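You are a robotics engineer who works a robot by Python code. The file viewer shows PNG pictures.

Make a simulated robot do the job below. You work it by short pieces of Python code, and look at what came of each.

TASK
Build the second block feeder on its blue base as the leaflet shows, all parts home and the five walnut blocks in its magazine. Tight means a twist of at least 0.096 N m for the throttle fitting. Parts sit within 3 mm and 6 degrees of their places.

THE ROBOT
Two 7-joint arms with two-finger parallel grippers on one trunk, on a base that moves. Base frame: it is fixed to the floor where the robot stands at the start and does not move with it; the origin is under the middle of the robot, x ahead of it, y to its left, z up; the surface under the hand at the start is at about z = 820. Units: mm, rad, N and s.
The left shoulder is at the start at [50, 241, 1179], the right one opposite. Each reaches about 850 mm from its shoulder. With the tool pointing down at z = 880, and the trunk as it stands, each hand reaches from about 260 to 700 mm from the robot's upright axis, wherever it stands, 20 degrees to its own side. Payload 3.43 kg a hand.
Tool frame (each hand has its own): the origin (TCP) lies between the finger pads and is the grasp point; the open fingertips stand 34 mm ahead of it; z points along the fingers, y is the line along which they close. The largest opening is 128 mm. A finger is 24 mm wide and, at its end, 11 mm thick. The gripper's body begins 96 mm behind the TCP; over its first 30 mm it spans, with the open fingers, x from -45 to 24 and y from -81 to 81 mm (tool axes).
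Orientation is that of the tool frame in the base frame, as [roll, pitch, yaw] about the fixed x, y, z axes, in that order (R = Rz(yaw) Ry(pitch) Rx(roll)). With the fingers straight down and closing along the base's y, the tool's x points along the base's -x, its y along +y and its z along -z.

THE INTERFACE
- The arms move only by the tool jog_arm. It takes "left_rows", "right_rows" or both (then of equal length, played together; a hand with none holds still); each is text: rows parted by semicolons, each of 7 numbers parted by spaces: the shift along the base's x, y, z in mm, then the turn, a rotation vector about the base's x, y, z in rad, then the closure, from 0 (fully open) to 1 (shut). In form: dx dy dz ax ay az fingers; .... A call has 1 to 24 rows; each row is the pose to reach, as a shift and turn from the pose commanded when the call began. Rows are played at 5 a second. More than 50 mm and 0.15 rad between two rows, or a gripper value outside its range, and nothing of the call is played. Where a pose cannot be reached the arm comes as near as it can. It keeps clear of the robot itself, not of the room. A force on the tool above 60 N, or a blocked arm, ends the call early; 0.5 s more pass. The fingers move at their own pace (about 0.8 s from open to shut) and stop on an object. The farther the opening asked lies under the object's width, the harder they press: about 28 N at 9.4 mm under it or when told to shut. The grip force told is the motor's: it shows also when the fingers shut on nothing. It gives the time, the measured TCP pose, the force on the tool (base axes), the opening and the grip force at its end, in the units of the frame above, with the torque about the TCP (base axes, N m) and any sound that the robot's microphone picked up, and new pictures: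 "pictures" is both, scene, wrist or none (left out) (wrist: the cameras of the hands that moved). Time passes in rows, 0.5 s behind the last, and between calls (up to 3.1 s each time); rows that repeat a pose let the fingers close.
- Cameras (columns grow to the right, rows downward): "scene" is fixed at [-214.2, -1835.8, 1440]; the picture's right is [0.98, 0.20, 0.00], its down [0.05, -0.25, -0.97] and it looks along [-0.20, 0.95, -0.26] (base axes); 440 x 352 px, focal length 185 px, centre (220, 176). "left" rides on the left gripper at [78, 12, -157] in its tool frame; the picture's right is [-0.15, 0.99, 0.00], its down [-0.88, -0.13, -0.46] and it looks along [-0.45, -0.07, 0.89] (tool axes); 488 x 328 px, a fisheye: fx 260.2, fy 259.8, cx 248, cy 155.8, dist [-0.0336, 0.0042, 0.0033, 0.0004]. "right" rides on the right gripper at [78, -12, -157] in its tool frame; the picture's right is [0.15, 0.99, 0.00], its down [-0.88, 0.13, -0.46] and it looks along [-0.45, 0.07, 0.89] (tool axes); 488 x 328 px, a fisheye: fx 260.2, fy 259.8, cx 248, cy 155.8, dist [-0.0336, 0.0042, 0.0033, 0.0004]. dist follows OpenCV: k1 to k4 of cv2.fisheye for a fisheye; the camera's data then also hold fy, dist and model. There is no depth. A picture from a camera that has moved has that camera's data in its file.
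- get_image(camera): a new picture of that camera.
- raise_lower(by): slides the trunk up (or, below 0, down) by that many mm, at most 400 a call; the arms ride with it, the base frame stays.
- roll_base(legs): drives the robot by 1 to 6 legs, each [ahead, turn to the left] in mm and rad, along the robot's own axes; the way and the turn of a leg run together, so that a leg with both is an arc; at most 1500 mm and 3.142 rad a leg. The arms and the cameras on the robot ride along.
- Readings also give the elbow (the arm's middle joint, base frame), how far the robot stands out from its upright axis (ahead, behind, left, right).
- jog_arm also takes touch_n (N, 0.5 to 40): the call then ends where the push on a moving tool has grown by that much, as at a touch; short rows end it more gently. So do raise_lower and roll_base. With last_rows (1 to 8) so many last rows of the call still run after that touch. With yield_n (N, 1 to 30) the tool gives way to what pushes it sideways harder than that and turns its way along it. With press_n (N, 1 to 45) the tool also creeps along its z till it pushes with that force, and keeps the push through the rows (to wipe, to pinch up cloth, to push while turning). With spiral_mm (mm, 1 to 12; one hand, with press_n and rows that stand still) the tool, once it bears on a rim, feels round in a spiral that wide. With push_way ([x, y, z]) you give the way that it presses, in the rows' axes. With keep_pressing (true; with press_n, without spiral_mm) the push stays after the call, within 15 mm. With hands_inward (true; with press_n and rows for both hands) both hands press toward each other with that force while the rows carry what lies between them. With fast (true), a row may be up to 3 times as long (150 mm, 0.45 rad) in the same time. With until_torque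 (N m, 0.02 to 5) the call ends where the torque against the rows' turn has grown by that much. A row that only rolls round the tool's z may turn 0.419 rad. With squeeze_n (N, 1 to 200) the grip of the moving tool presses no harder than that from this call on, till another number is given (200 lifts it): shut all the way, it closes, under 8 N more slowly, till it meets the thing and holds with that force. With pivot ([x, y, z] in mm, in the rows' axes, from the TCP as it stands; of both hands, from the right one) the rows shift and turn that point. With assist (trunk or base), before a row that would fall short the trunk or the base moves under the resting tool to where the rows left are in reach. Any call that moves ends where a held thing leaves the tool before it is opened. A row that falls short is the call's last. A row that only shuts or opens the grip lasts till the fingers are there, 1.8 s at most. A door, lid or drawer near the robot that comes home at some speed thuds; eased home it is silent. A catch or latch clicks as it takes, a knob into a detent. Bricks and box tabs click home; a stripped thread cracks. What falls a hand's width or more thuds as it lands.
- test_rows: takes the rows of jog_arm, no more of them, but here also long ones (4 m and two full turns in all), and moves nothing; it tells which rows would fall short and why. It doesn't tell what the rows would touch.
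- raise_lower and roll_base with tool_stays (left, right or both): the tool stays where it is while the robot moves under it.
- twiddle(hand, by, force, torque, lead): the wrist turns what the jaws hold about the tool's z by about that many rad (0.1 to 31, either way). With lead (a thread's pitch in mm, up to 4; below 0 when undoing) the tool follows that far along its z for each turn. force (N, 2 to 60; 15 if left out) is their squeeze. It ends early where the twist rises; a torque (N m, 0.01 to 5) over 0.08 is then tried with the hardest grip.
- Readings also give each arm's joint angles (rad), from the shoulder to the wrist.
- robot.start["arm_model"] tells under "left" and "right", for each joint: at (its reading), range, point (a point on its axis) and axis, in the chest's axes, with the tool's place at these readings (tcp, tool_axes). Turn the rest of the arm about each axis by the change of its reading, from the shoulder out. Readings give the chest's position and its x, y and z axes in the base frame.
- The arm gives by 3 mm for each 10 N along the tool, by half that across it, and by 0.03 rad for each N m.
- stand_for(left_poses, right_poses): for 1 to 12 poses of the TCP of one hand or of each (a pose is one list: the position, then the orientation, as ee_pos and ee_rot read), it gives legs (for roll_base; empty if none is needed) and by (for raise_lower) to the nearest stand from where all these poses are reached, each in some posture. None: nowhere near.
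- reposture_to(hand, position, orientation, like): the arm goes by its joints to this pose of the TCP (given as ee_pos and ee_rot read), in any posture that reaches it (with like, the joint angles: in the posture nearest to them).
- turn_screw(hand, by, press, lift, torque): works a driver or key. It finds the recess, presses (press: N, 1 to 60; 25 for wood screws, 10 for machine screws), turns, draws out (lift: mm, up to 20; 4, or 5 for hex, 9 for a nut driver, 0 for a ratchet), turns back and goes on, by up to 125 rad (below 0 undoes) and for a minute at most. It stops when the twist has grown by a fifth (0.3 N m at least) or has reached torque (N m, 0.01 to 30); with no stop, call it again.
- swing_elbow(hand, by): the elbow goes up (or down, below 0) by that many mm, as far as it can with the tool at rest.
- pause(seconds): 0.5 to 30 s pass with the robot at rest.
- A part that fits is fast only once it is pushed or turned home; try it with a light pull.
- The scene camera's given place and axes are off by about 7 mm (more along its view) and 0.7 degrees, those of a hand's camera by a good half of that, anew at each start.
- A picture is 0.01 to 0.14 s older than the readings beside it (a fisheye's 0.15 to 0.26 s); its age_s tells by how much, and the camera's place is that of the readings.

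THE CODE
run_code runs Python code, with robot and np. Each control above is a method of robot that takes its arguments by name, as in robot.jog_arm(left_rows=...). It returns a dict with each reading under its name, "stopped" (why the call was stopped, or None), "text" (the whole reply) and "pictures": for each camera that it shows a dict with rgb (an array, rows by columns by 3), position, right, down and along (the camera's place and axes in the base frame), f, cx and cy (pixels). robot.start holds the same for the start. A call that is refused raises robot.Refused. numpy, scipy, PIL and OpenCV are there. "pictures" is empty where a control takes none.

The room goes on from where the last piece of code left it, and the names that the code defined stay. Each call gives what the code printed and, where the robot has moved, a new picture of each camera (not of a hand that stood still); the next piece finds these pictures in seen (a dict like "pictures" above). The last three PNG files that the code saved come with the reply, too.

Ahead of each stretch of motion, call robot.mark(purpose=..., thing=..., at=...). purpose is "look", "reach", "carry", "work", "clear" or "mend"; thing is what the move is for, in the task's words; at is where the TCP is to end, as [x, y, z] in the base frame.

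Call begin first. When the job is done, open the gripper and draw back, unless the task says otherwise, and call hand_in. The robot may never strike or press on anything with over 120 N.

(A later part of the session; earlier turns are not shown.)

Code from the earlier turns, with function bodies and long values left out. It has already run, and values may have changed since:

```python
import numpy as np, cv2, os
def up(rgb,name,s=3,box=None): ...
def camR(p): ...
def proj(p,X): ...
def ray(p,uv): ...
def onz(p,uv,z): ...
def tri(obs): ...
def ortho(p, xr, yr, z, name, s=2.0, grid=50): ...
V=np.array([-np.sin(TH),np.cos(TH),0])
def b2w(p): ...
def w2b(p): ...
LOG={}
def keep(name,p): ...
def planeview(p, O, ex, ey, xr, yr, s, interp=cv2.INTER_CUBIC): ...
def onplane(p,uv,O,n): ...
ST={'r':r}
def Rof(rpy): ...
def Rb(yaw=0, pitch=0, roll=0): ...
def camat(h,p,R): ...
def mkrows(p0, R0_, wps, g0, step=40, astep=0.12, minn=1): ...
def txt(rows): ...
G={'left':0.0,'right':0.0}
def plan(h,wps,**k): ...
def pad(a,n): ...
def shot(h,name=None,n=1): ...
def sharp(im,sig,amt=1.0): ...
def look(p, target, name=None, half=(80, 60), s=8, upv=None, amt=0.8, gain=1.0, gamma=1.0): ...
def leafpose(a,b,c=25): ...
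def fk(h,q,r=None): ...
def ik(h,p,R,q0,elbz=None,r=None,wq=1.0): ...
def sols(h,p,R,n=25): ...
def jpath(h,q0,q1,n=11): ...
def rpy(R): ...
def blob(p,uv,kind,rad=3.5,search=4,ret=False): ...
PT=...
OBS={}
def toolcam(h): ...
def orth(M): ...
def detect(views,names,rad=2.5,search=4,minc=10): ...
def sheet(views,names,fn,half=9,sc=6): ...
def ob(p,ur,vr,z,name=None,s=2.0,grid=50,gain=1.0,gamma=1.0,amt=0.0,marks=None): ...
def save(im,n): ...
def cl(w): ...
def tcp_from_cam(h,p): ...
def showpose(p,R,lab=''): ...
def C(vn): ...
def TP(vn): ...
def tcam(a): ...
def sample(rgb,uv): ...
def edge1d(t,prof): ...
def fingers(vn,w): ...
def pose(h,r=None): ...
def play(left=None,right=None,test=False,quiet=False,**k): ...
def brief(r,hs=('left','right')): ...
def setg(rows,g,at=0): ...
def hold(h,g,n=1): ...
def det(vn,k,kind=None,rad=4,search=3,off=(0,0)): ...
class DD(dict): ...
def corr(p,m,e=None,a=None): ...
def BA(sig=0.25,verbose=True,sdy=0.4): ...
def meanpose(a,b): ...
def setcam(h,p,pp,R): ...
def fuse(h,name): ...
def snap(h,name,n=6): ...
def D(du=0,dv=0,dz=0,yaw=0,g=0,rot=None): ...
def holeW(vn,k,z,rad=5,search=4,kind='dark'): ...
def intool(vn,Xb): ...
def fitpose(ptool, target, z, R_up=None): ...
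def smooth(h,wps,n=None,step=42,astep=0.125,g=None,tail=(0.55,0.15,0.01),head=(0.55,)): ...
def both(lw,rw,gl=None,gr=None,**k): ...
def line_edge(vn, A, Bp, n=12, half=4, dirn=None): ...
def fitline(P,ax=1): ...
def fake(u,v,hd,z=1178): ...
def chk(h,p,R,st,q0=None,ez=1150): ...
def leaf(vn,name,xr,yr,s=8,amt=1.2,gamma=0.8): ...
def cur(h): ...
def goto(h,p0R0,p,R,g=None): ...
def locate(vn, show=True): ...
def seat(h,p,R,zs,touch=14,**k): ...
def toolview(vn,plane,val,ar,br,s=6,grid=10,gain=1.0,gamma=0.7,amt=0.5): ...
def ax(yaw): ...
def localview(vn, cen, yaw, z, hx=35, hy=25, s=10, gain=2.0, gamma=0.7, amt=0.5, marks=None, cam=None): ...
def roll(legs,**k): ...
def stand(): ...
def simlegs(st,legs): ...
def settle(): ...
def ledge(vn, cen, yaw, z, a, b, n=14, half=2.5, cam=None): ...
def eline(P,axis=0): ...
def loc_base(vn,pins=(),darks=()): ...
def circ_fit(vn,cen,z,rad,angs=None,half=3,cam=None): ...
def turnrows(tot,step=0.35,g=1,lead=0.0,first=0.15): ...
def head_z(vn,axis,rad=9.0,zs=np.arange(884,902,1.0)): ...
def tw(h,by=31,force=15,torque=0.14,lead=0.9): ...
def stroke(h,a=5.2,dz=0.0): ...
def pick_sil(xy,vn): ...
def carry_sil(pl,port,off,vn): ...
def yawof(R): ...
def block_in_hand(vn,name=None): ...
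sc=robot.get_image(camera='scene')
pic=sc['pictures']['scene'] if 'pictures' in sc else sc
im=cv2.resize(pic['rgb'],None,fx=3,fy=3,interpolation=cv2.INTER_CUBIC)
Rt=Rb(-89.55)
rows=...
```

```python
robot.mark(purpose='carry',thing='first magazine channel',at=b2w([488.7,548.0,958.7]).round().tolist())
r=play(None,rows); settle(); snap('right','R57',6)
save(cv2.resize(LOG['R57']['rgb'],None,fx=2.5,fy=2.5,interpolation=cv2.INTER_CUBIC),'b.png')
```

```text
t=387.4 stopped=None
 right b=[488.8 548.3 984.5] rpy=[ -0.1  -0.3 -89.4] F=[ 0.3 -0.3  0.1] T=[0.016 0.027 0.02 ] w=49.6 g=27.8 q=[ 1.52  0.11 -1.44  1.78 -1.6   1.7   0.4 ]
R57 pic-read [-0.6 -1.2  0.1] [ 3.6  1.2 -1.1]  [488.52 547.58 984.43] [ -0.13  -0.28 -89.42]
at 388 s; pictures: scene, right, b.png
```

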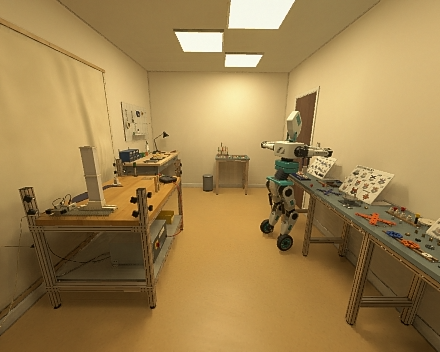

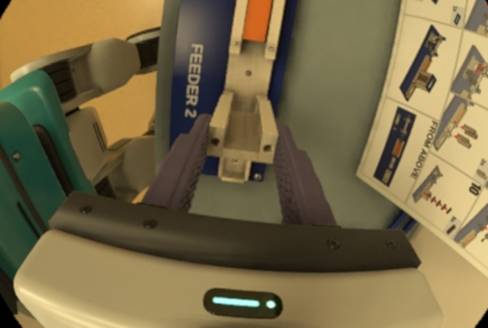

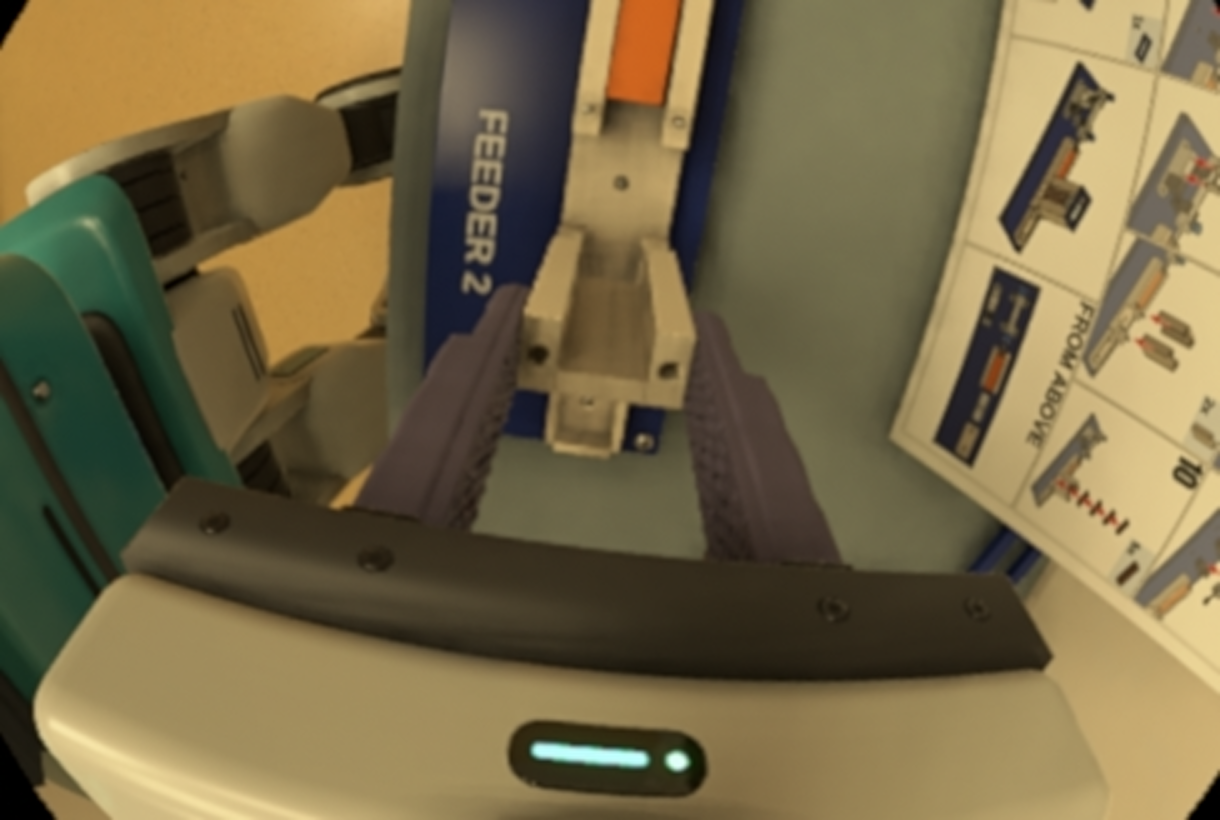

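```python
def crop(vn,x0,x1,y0,y1,s=8,gain=1.3,gamma=0.8,amt=0.5):
    im=cv2.resize(LOG[vn]['rgb'][y0:y1,x0:x1],None,fx=s,fy=s,interpolation=cv2.INTER_LANCZOS4)
    im=np.clip(255*(im/255.*gain)**gamma,0,255).astype(np.uint8)
    return sharp(im,s*0.9,amt) if amt else im
save(np.hstack([crop(v,195,295,30,170,7) for v in ('R56','R57')]),'a.png')
save(np.hstack([toolview(v,'z',7.2,(-35,35),(-25,35),9) for v in ('R56','R57')]),'b.png')
save(np.hstack([toolview(v,'z',95.2,(-35,35),(-45,15),9) for v in ('R56','R57')]),'c.png')
```

```text
at 388 s; pictures: a.png, b.png, c.png
```

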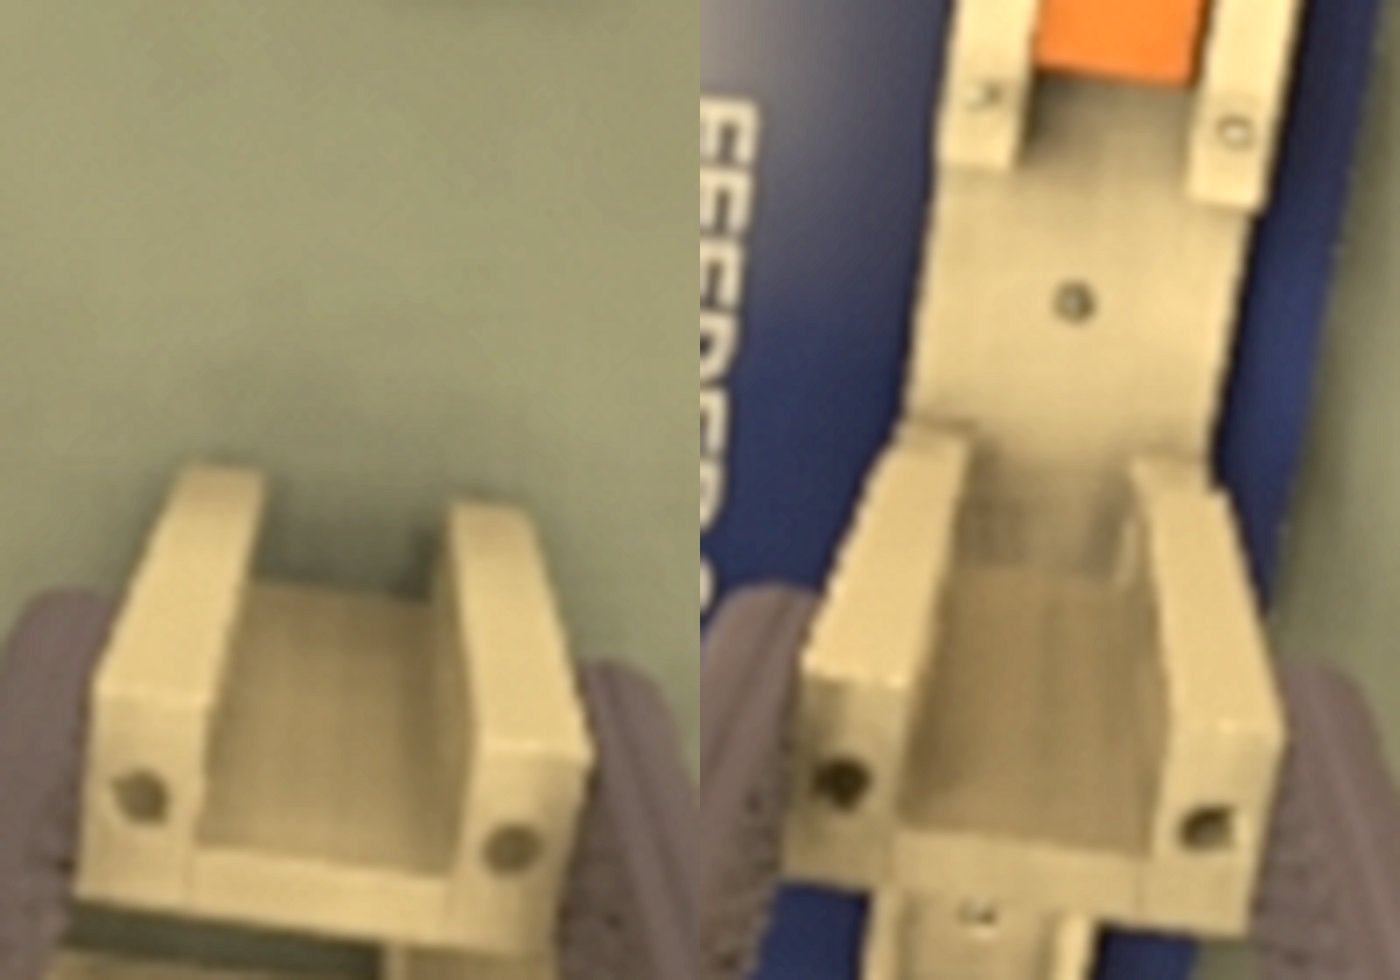

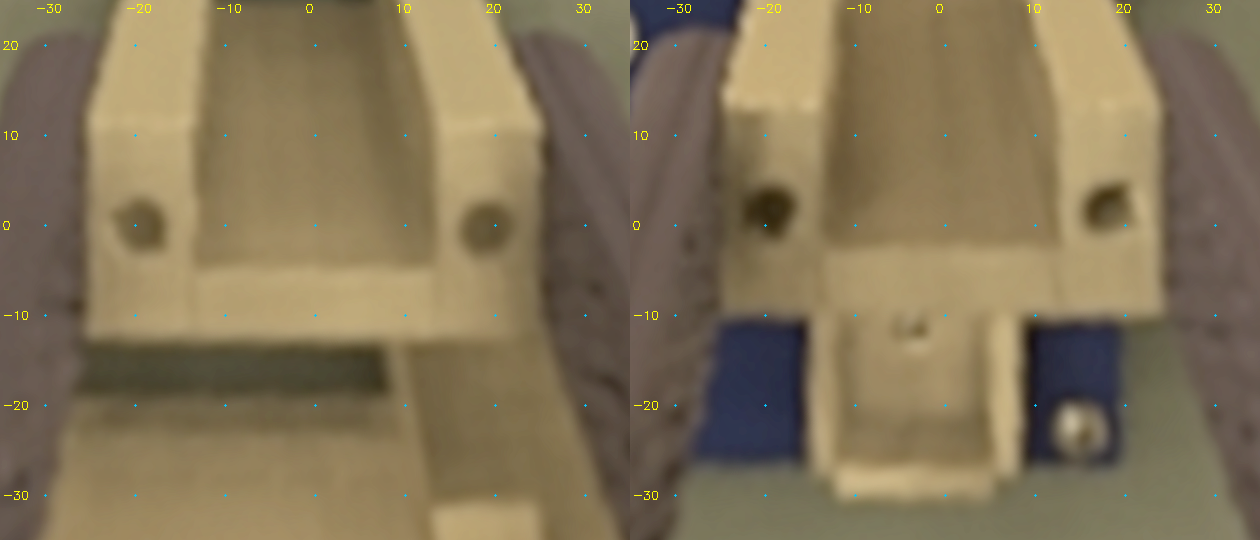

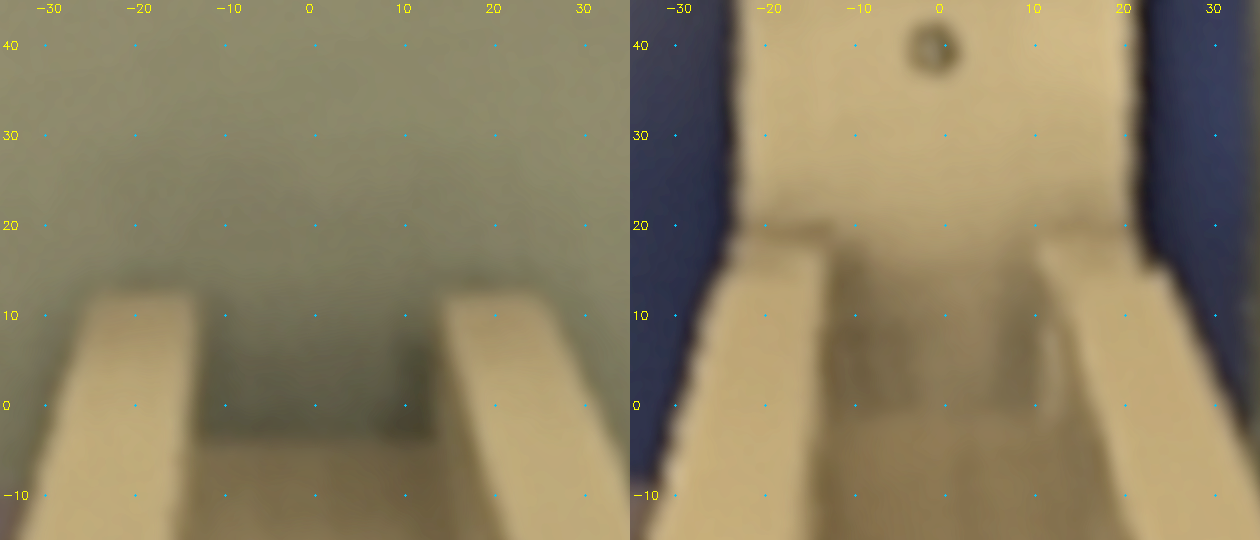

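```python
def tprof(vn,z,a,b,w=3,s=10):
    # brightness profile in tool plane z from point a to b (x,y), averaged over +-w across
    c=tcam(vn[0]); a=np.array(a,float); b=np.array(b,float); L=np.linalg.norm(b-a); d=(b-a)/L; n=np.array([-d[1],d[0]])
    t=np.arange(0,L,1/s); k=np.linspace(-w,w,9)
    P=a[None,None]+t[:,None,None]*d+k[None,:,None]*n; P=np.concatenate([P,np.full(P.shape[:2]+(1,),z)],2).reshape(-1,3)
    uv=proj(c,P).astype(np.float32); im=cv2.remap(LOG[vn]['rgb'].astype(np.float32),uv[:,0].reshape(len(t),-1)-0.0,uv[:,1].reshape(len(t),-1)-0.0,cv2.INTER_CUBIC)
    return t,im.mean(1)
def tedge(vn,z,a,b,w=3,ch=None):
    t,im=tprof(vn,z,a,b,w); g=im.mean(1) if ch is None else im@np.array(ch); from scipy.ndimage import gaussian_filter1d as gf
    dg=gf(g,4,order=1); i=np.argmax(np.abs(dg[5:-5]))+5; a=np.array(a,float); b=np.array(b,float); return a+(b-a)/np.linalg.norm(b-a)*t[i],dg[i]*10
for vn,o in (('R56',0),('R57',2)):
    print(vn)
    print(' back',tedge(vn,7.2,(-16+o,-20),(-9+o,-20),2),tedge(vn,7.2,(-16+o,12 if o else 0),(-9+o,12 if o else 0),1.5))
    print(' web top',tedge(vn,7.2,(-8+o,0),(-1+o,0),6))
    print(' front top',tedge(vn,7.2,(8+o,-19),(15+o,-19),3),tedge(vn,7.2,(8+o,19),(15+o,19),3))
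    print(' outer',tedge(vn,7.2,(-6+o,-29),(-6+o,-22),3),tedge(vn,7.2,(-6+o,22),(-6+o,29),3))
    print(' inner',tedge(vn,7.2,(6+o,-17),(6+o,-10),3),tedge(vn,7.2,(6+o,10),(6+o,17),3))
    print(' web foot',tedge(vn,95.2,(-8+o,-3),(0+o,-3),6))
```

```text
R56
 back (array([-12.7, -20. ]), np.float32(31.096497)) (array([-12.7,   0. ]), np.float32(38.77989))
 web top (array([-4.8,  0. ]), np.float32(-15.270282))
 front top (array([ 10.4, -19. ]), np.float32(5.8057175)) (array([10.4, 19. ]), np.float32(9.784114))
 outer (array([ -6. , -25.1]), np.float32(28.106342)) (array([-6. , 24.9]), np.float32(-19.285852))
 inner (array([  6. , -13.5]), np.float32(-29.031858)) (array([ 6. , 13.5]), np.float32(26.392126))
 web foot (array([-4.3, -3. ]), np.float32(-6.305695))
R57
 back (array([-10.2, -20. ]), np.float32(24.811346)) (array([-10.4,  12. ]), np.float32(41.360455))
 web top (array([-2.4,  0. ]), np.float32(-14.584336))
 front top (array([ 12.8, -19. ]), np.float32(20.16897)) (array([12.7, 19. ]), np.float32(5.5023394))
 outer (array([ -4. , -24.8]), np.float32(10.102443)) (array([-4. , 23.9]), np.float32(-36.60925))
 inner (array([  8. , -13.5]), np.float32(-24.801168)) (array([ 8. , 12.7]), np.float32(27.610489))
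 web foot (array([-1.2, -3. ]), np.float32(-3.4797418))
at 388 s; pictures: none, as the robot has not moved
```

```python
settle(); snap('right','R58',8)
def chan_meas(vn,o=2):
    print(vn,' back',tedge(vn,7.2,(-16+o,-20),(-9+o,-20),2)[0],' web top',tedge(vn,7.2,(-8+o,0),(-1+o,0),6)[0],' front',tedge(vn,7.2,(8+o,-19),(15+o,-19),3)[0],' outer',tedge(vn,7.2,(-6+o,-29),(-6+o,-22),3)[0],tedge(vn,7.2,(-6+o,22),(-6+o,29),3)[0],' web foot',tedge(vn,95.2,(-8+o,-3),(0+o,-3),6))
chan_meas('R58')
im1=ob('R58',(450,530),(530,640),863.5,None,8,10,1.2,0.9,0.6,marks=[(469.1,614),(507.5,614),(469.1,614,877),(507.5,614,877),(469.6,547.3),(508,547.3),(488.6,580.5,846.5),(488.6,580.5,841.3)])
save(im1,'a.png')
save(crop('R58',205,290,25,125,10),'b.png')
```

```text
R58 pic-read [-0.6 -1.2  0.1] [ 3.6  1.2 -1.1]  [488.52 547.58 984.43] [ -0.13  -0.28 -89.42]
R58  back [-10.1 -20. ]  web top [-2.4  0. ]  front [ 12.7 -19. ]  outer [ -4.  -24.7] [-4.  23.8]  web foot (array([-1.3, -3. ]), np.float32(-3.2984138))
at 388 s; pictures: scene, a.png, b.png
```

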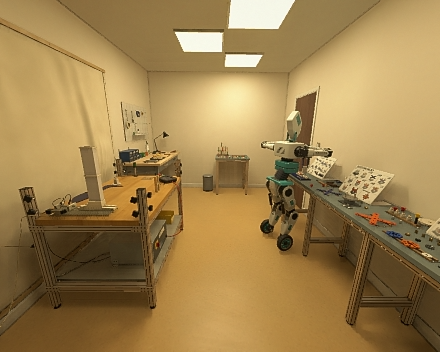

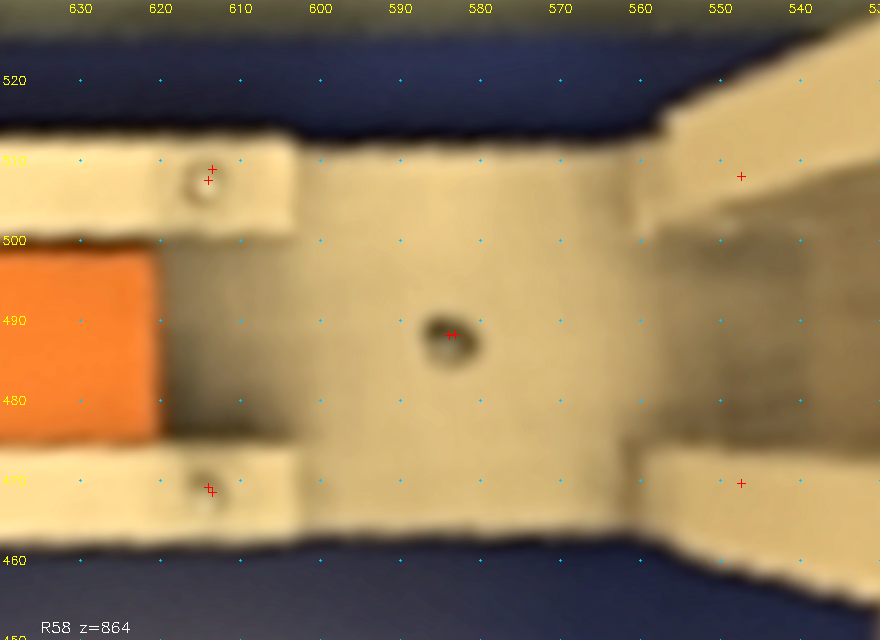

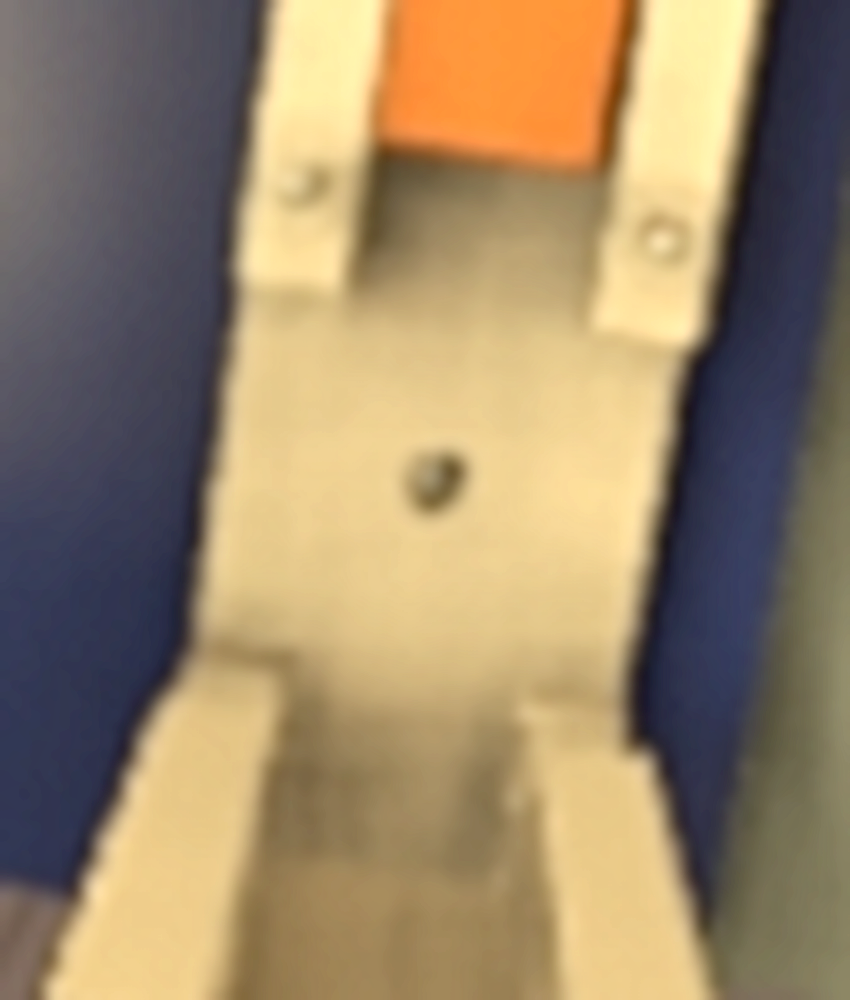

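```python
robot.mark(purpose='work',thing='first magazine channel onto its pins',at=b2w([488.2,547.9,963]).round().tolist())
r=seat('right',(488.2,547.9),Rb(-89.55,1.1),[981,977,973,969,965,961,958,956],touch=12)
settle(); snap('right','R59',6); chan_meas('R59')
save(crop('R59',195,300,20,170,8),'b.png')
```

```text
t=390.6 stopped=stopped in row 8 (right hand): the force on the tool changed by as much as was asked; the commanded pose now lies on the row's line, as far along as the tool got
 right b=[488.2 549.4 963.1] rpy=[  0.4   1.1 -89.4] F=[-0.8  0.5  1.7] T=[ 0.004  0.071 -0.01 ] w=49.6 g=27.9 q=[ 1.49  0.1  -1.48  1.76 -1.63  1.69  0.4 ]
  > stopped in row 8 (right hand): the force on the tool changed by as much as was asked; the commanded pose now lies on the row's line, as far along as the tool got
R59 pic-read [-0.2 -2.2  0.8] [-1.1  2.2 -1.8]  [488.08 548.36 963.52] [  0.32   1.18 -89.49]
R59  back [-10.2 -20. ]  web top [-2.4  0. ]  front [ 12.8 -19. ]  outer [ -4.  -24.7] [-4.  23.8]  web foot (array([-1.3, -3. ]), np.float32(-8.294388))
at 391 s; pictures: scene, right, b.png
```

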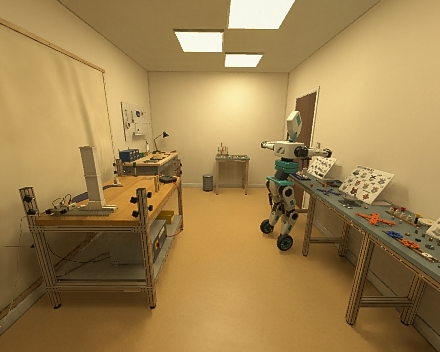

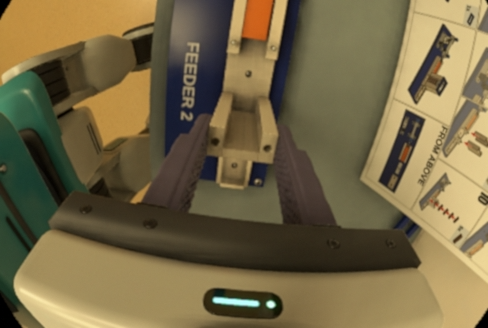

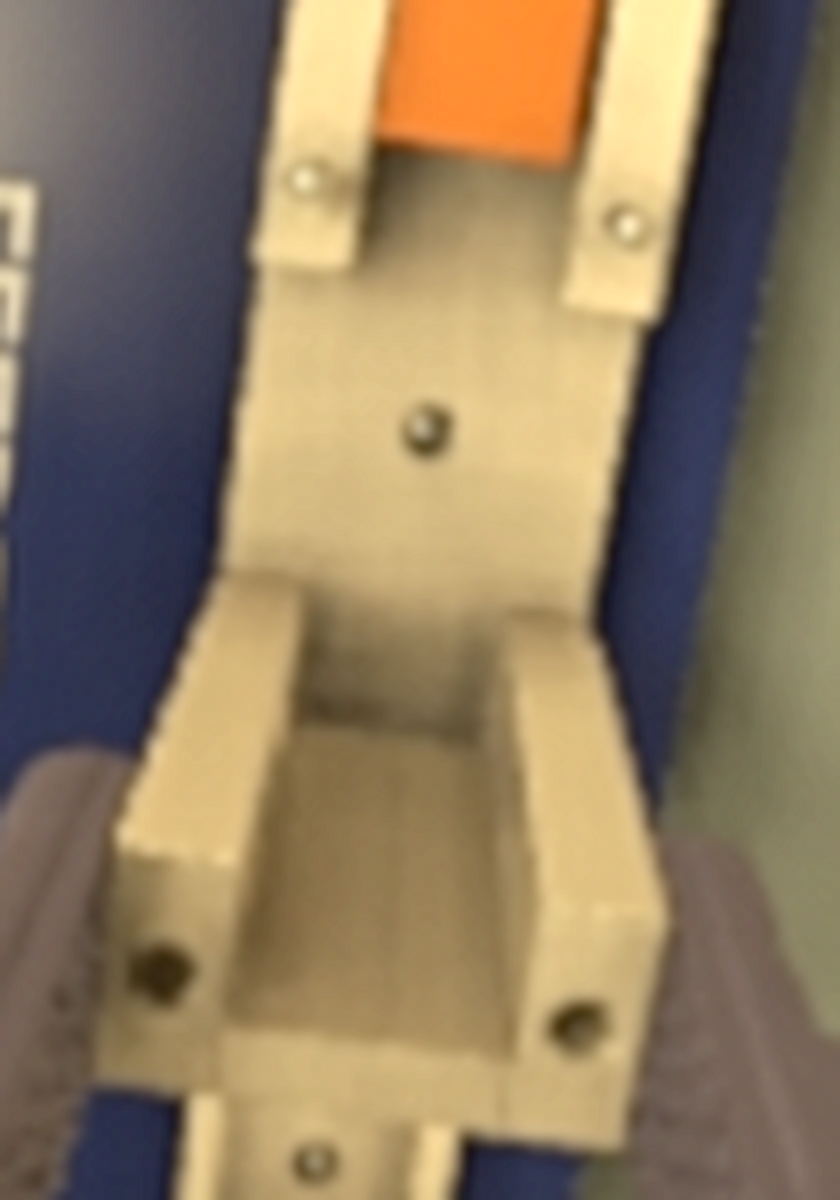

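```python
print(r['text'])
im1=ob('R59',(450,530),(530,640),863.5,None,8,10,1.0,1.0,0.6)
im2=ob('R59',(450,530),(510,620),951.5,None,8,10,1.0,1.0,0.6)
save(im1,'a.png'); save(im2,'b.png')
```

```text
clock: 390.6
left_ee_pos: [150.2, 927.7, 1010.1]
left_ee_rot: [-3.141, 0.007, -1.358]
left_contact_force: [-1.1, 0.4, -0.9]
left_torque: [0.04, -0.02, -0.02]
left_width: 23.7
left_grip_force: 28.0
left_joint angles: [1.398, 1.621, -1.216, 2.206, -1.461, 1.714, -1.29]
left_elbow: [-147.9, 929.6, 1200.2]
right_ee_pos: [365.8, 637.5, 963.1]
right_ee_rot: [3.135, 0.02, 1.786]
right_contact_force: [-0.9, 0.3, 1.7]
right_torque: [-0.01, 0.07, -0.01]
right_width: 49.6
right_grip_force: 27.9
right_joint angles: [1.491, 0.098, -1.48, 1.761, -1.63, 1.689, 0.396]
right_elbow: [518.9, 386.7, 1173.5]
right joints allow a turn about the tool's z of: [2.618, -3.316]
trunk travel left (down, up): [-367.0, 34.0]
robot x, y, heading: [87.0, 423.3, 0.524]
stands out: [423.0, 280.0, 614.0, 304.0]
chest position: [81.7, 423.4, 1194.6]
chest axes: [[0.8659, 0.5003, 0.0002], [-0.5003, 0.8659, 0.0001], [-0.0001, -0.0001, 1.0]]
stopped in row 8 (right hand): the force on the tool changed by as much as was asked; the commanded pose now lies on the row's line, as far along as the tool got
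at 391 s; pictures: a.png, b.png
```

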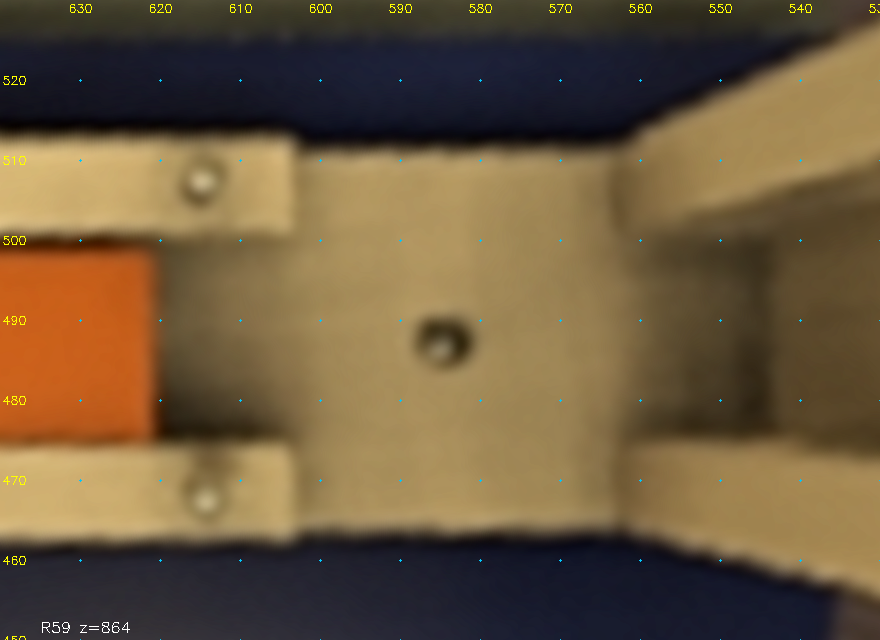

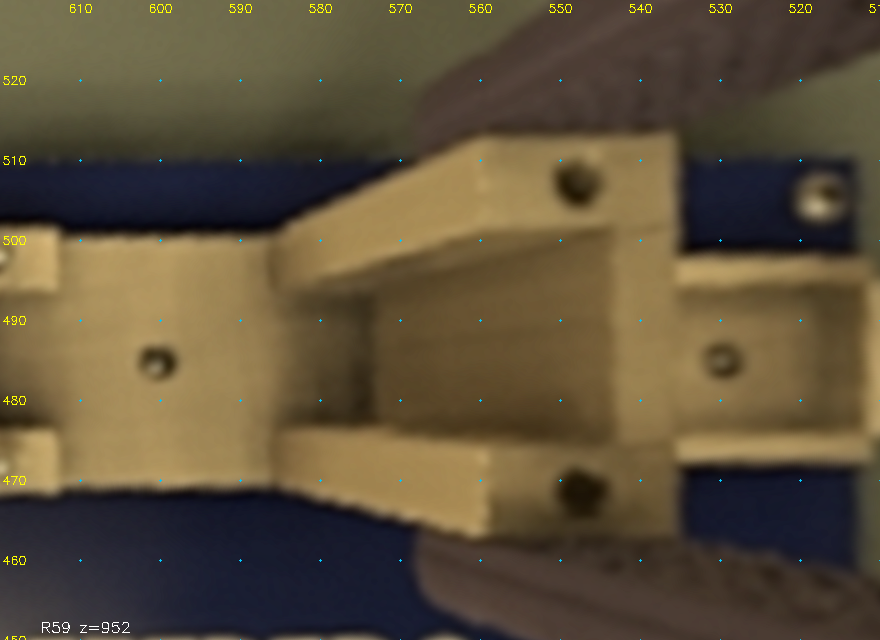

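```python
rows=np.array([D(0,0,-z,0,1.0) for z in (3,5,7,9,11)])
r=play(None,rows,touch_n=22)
settle(); snap('right','R60',6); chan_meas('R60')
```

```text
t=392.9 stopped=stopped in row 5 (right hand): the force on the tool changed by as much as was asked; the commanded pose now lies on the row's line, as far along as the tool got
 right b=[488.1 549.5 964.3] rpy=[ -0.1   1.  -89.4] F=[-0.6  0.4  0.3] T=[-0.025  0.077 -0.01 ] w=49.6 g=28.5 q=[ 1.49  0.1  -1.48  1.76 -1.63  1.69  0.39]
  > stopped in row 5 (right hand): the force on the tool changed by as much as was asked; the commanded pose now lies on the row's line, as far along as the tool got
R60 pic-read [ 1.3 -1.1 -0.6] [ 0.5  1.8 -0.4]  [488.25 548.9  963.99] [  0.16   1.07 -89.91]
R60  back [-10.2 -20. ]  web top [-2.5  0. ]  front [ 12.8 -19. ]  outer [ -4.  -24.7] [-4.  23.8]  web foot (array([-1.3, -3. ]), np.float32(-8.272465))
at 393 s; pictures: scene
```

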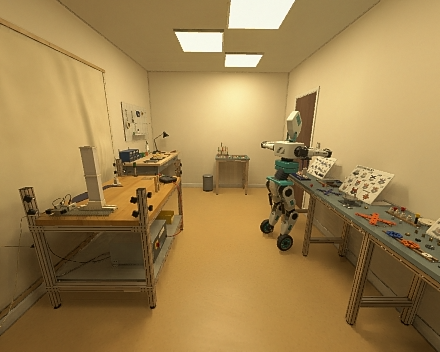

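```python
print([l for l in ST['r']['text'].split('\n') if not l.startswith(('left','right','chest','trunk'))])
robot.mark(purpose='work',thing='light pull on the first magazine channel',at=b2w([488.2,548.5,966]).round().tolist())
rows=np.array([D(0,0,z,0,1.0) for z in (1,2,2.5,2.5,2.5)])
r=play(None,rows,touch_n=5)
```

```text
['clock: 393.4', 'robot x, y, heading: [87.0, 423.2, 0.524]', 'stands out: [423.0, 280.0, 614.0, 304.0]']
t=394.6 stopped=None
 right b=[487.5 547.6 964.3] rpy=[  0.3   1.1 -89.9] F=[-0.6  0.3 -0.4] T=[-0.013  0.084  0.01 ] w=49.6 g=27.7 q=[ 1.49  0.1  -1.48  1.76 -1.63  1.69  0.4 ]
at 395 s; pictures: scene
```

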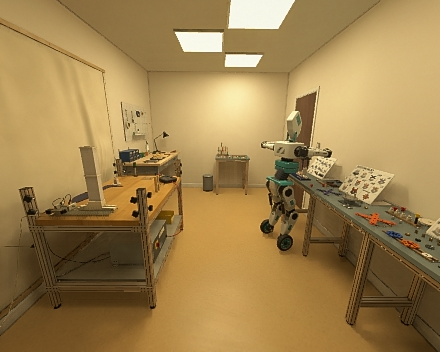

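```python
snap('right','R61',8); chan_meas('R61')
for vn in ('R58','R59','R60','R61'):
    det(vn,'T2','dark',rad=4.5,search=3); det(vn,'S3','bright',rad=4.5,search=4)
    print(vn,OBS[(vn,'T2')].round(2),OBS[(vn,'S3')].round(2), [tedge(vn,99.7,a,b,3)[0].round(2) for a,b in (((50,19),(60,19)),((50,-19),(60,-19)),((60,21),(60,30)),((60,-30),(60,-21)))])
```

```text
R61 pic-read [ 0.6  0.5 -0.2] [0.5 0.4 1.5]  [487.79 547.88 964.21] [  0.25   1.07 -89.86]
R61  back [-10.2 -20. ]  web top [-2.5  0. ]  front [ 12.7 -19. ]  outer [ -4.  -24.7] [-4.  23.8]  web foot (array([-1.3, -3. ]), np.float32(-9.180458))
R58 [248.46  72.88] [256.48 175.57] [array([56.8, 19. ]), array([ 57., -19.]), array([60. , 22.5]), array([ 60. , -23.8])]
R59 [248.37  74.04] [256.84 180.75] [array([57., 19.]), array([ 57.2, -19. ]), array([60. , 24.8]), array([ 60. , -25.5])]
R60 [248.25  74.19] [257.64 181.1 ] [array([56.9, 19. ]), array([ 57., -19.]), array([60. , 24.4]), array([ 60. , -26.1])]
R61 [248.07  73.57] [257.41 180.38] [array([57.2, 19. ]), array([ 57.2, -19. ]), array([60. , 24.1]), array([ 60. , -26.2])]
at 395 s; pictures: none, as the robot has not moved
```

```python
rows=np.array([D(0,0,z,0,1.0) for z in (1.5,3,3.5,3.5,3.5)])
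r=play(None,rows,touch_n=5)
snap('right','R62',8); chan_meas('R62')
for vn in ('R62',):
    det(vn,'T2','dark',rad=4.5,search=3); det(vn,'S3','bright',rad=4.5,search=4)
    print(vn,OBS[(vn,'T2')].round(2),OBS[(vn,'S3')].round(2), [tedge(vn,99.7,a,b,3)[0].round(2) for a,b in (((50,19),(60,19)),((50,-19),(60,-19)),((60,21),(60,30)),((60,-30),(60,-21)))])
save(np.hstack([crop(v,205,290,25,150,8,1.1,0.9) for v in ('R60','R62')]),'b.png')
```

```text
t=395.8 stopped=None
 right b=[488.6 548.9 968.7] rpy=[  0.3   1.2 -89.9] F=[-0.3  0.1 -0.5] T=[-0.025  0.077  0.   ] w=49.6 g=27.9 q=[ 1.5   0.1  -1.47  1.76 -1.62  1.7   0.4 ]
R62 pic-read [ 0.5 -2.3 -1. ] [ 2.7 -1.6  0.4]  [488.82 547.7  968.22] [  0.31   1.13 -89.89]
R62  back [-10.2 -20. ]  web top [-2.5  0. ]  front [ 12.7 -19. ]  outer [ -4.  -24.8] [-4.  23.8]  web foot (array([-1.3, -3. ]), np.float32(-8.889854))
R62 [248.42  73.07] [257.19 178.72] [array([57.6, 19. ]), array([ 57.7, -19. ]), array([60. , 23.5]), array([ 60. , -25.8])]
at 396 s; pictures: scene, right, b.png
```

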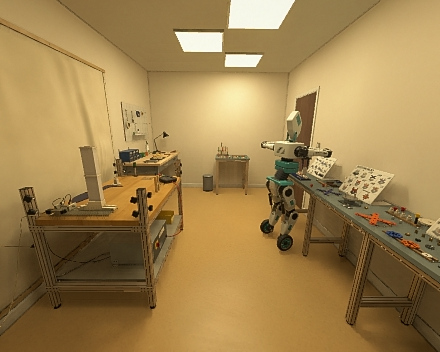

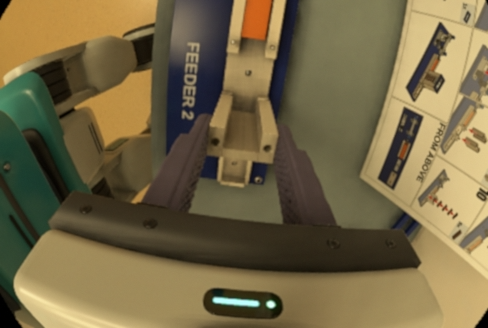

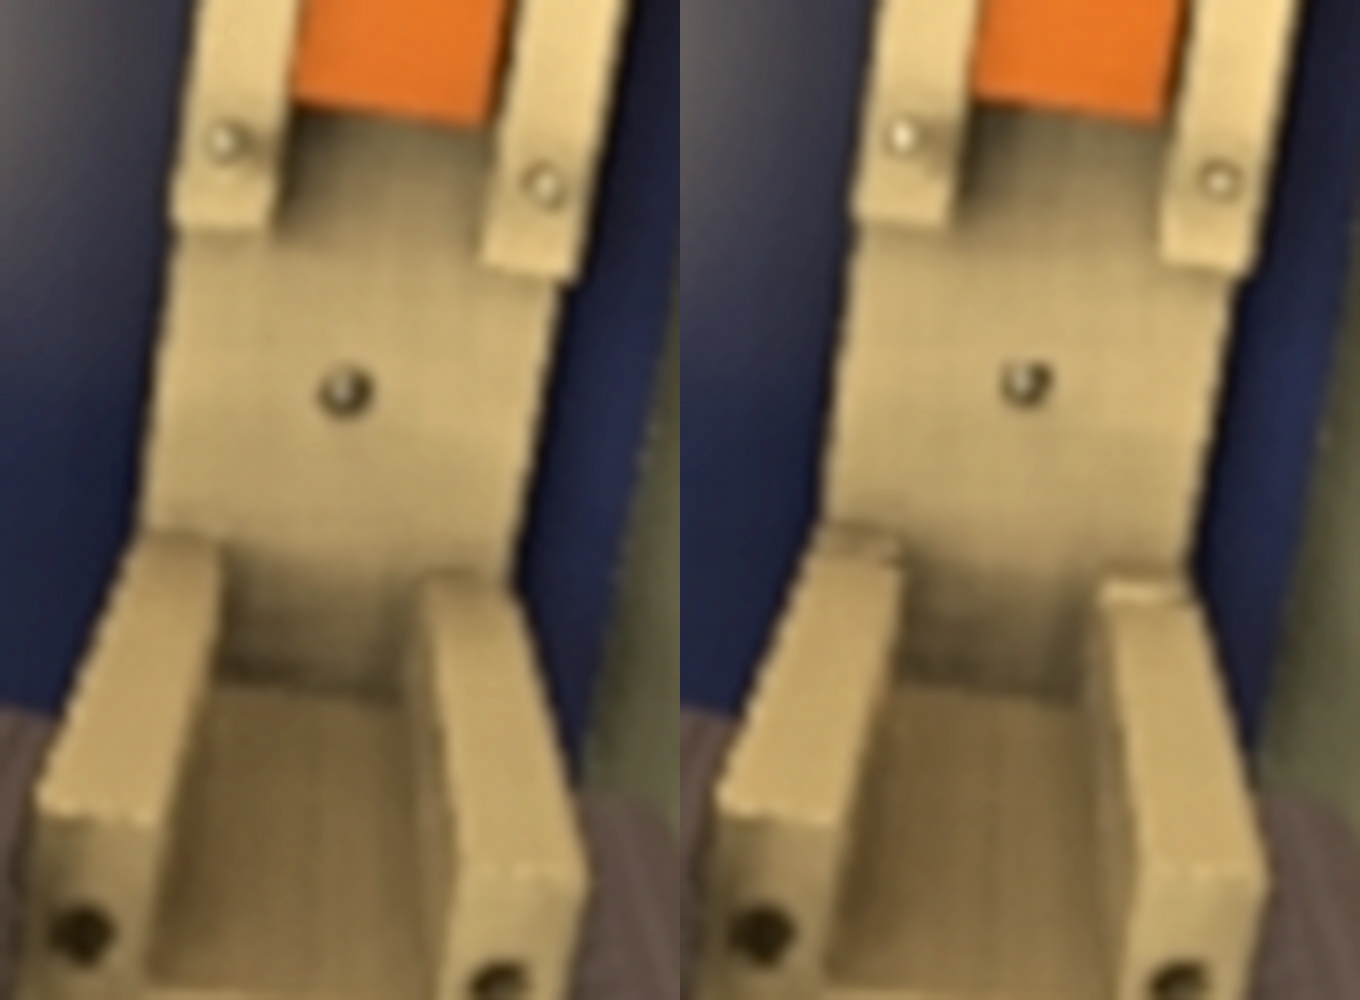

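```python
print(list(LOG.keys()))
# leaflet plane
Ol=b2w([670,875,820]); up=b2w([155,0,245]); Ll=np.linalg.norm(up); up=up/Ll
def leaf(vn,xr=(0,425),yr=(-Ll,0),s=3,gain=1.2,amt=0.6):
    im=planeview(C(vn),Ol,-V,-up,xr,yr,s,cv2.INTER_LANCZOS4); im=np.clip(im*gain,0,255).astype(np.uint8)
    return sharp(im,s*1.0,amt) if amt else im
best=[]
for vn in LOG:
    try:
        c=C(vn)
        for nm,(x,y) in {'p9':(50,-50),'mid':(210,-140)}.items():
            P=Ol-V*x-up*y; uv=proj(c,P)[0]; d=np.linalg.norm(P-c['position']); n=np.cross(up,V); n=n*np.sign(n[2])
            cs=(c['position']-P)@n/d
            if 10<uv[0]<478 and 5<uv[1]<200 and (P-c['position'])@c['along']>0: best.append((nm,vn,round(d),round(cs,2),uv.round()))
    except Exception as e: pass
for b in sorted(best,key=lambda b:(b[0],b[2]/max(b[3],0.01)))[:60]: print(b)
```

```text
['L0', 'R0', 'L1', 'R1', 'S1', 'L2', 'R2', 'S2', 'L3', 'R3', 'R4', 'L4', 'R5', 'L5', 'R6', 'L6', 'R7', 'L7', 'R8', 'L8', 'R9', 'L9', 'R10', 'L10', 'R11', 'R12', 'L12', 'R13', 'L13', 'R14', 'L14', 'L15', 'R15', 'L16', 'R16', 'R17', 'S3', 'R18', 'R19', 'R20', 'R21', 'R22', 'R23', 'R24', 'R25', 'R26', 'R27', 'R28', 'L28', 'L29', 'L30', 'L31', 'L32', 'L33', 'L34', 'L35', 'L36', 'L37', 'R37', 'L38', 'L39', 'L40', 'L41', 'L42', 'L43', 'L44', 'L45', 'L46', 'L47', 'L48', 'L49', 'L50', 'L51', 'L52', 'L53', 'L54', 'R55', 'R56', 'R57', 'R58', 'R59', 'R60', 'R61', 'R62']
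('mid', 'L4', 232, np.float64(0.98), array([27., 77.]))
('mid', 'R4', 262, np.float64(0.85), array([380., 101.]))
('mid', 'L2', 335, np.float64(1.0), array([250.,  98.]))
('mid', 'R3', 463, np.float64(0.71), array([427., 185.]))
('p9', 'L43', 294, np.float64(0.96), array([445.,  48.]))
('p9', 'L32', 300, np.float64(0.95), array([ 54., 171.]))
('p9', 'L42', 305, np.float64(0.95), array([437.,  44.]))
('p9', 'L31', 314, np.float64(0.95), array([ 64., 159.]))
('p9', 'L46', 350, np.float64(0.98), array([ 19., 168.]))
('p9', 'L37', 323, np.float64(0.88), array([436., 149.]))
('p9', 'L49', 369, np.float64(0.99), array([ 29., 139.]))
('p9', 'L4', 294, np.float64(0.78), array([161., 186.]))
('p9', 'L52', 371, np.float64(0.97), array([ 38., 164.]))
('p9', 'L36', 333, np.float64(0.87), array([429., 142.]))
('p9', 'L28', 388, np.float64(0.92), array([363., 177.]))
('p9', 'L2', 378, np.float64(0.89), array([356.,  23.]))
('p9', 'R23', 458, np.float64(0.72), array([399., 196.]))
('p9', 'R3', 596, np.float64(0.55), array([477., 146.]))
at 396 s; pictures: none, as the robot has not moved
```

```python
save(leaf('L2',s=3.2),'a.png'); save(leaf('R4',s=3.2),'b.png'); save(leaf('L4',s=3.2),'c.png')
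```

```text
at 396 s; pictures: a.png, b.png, c.png
```

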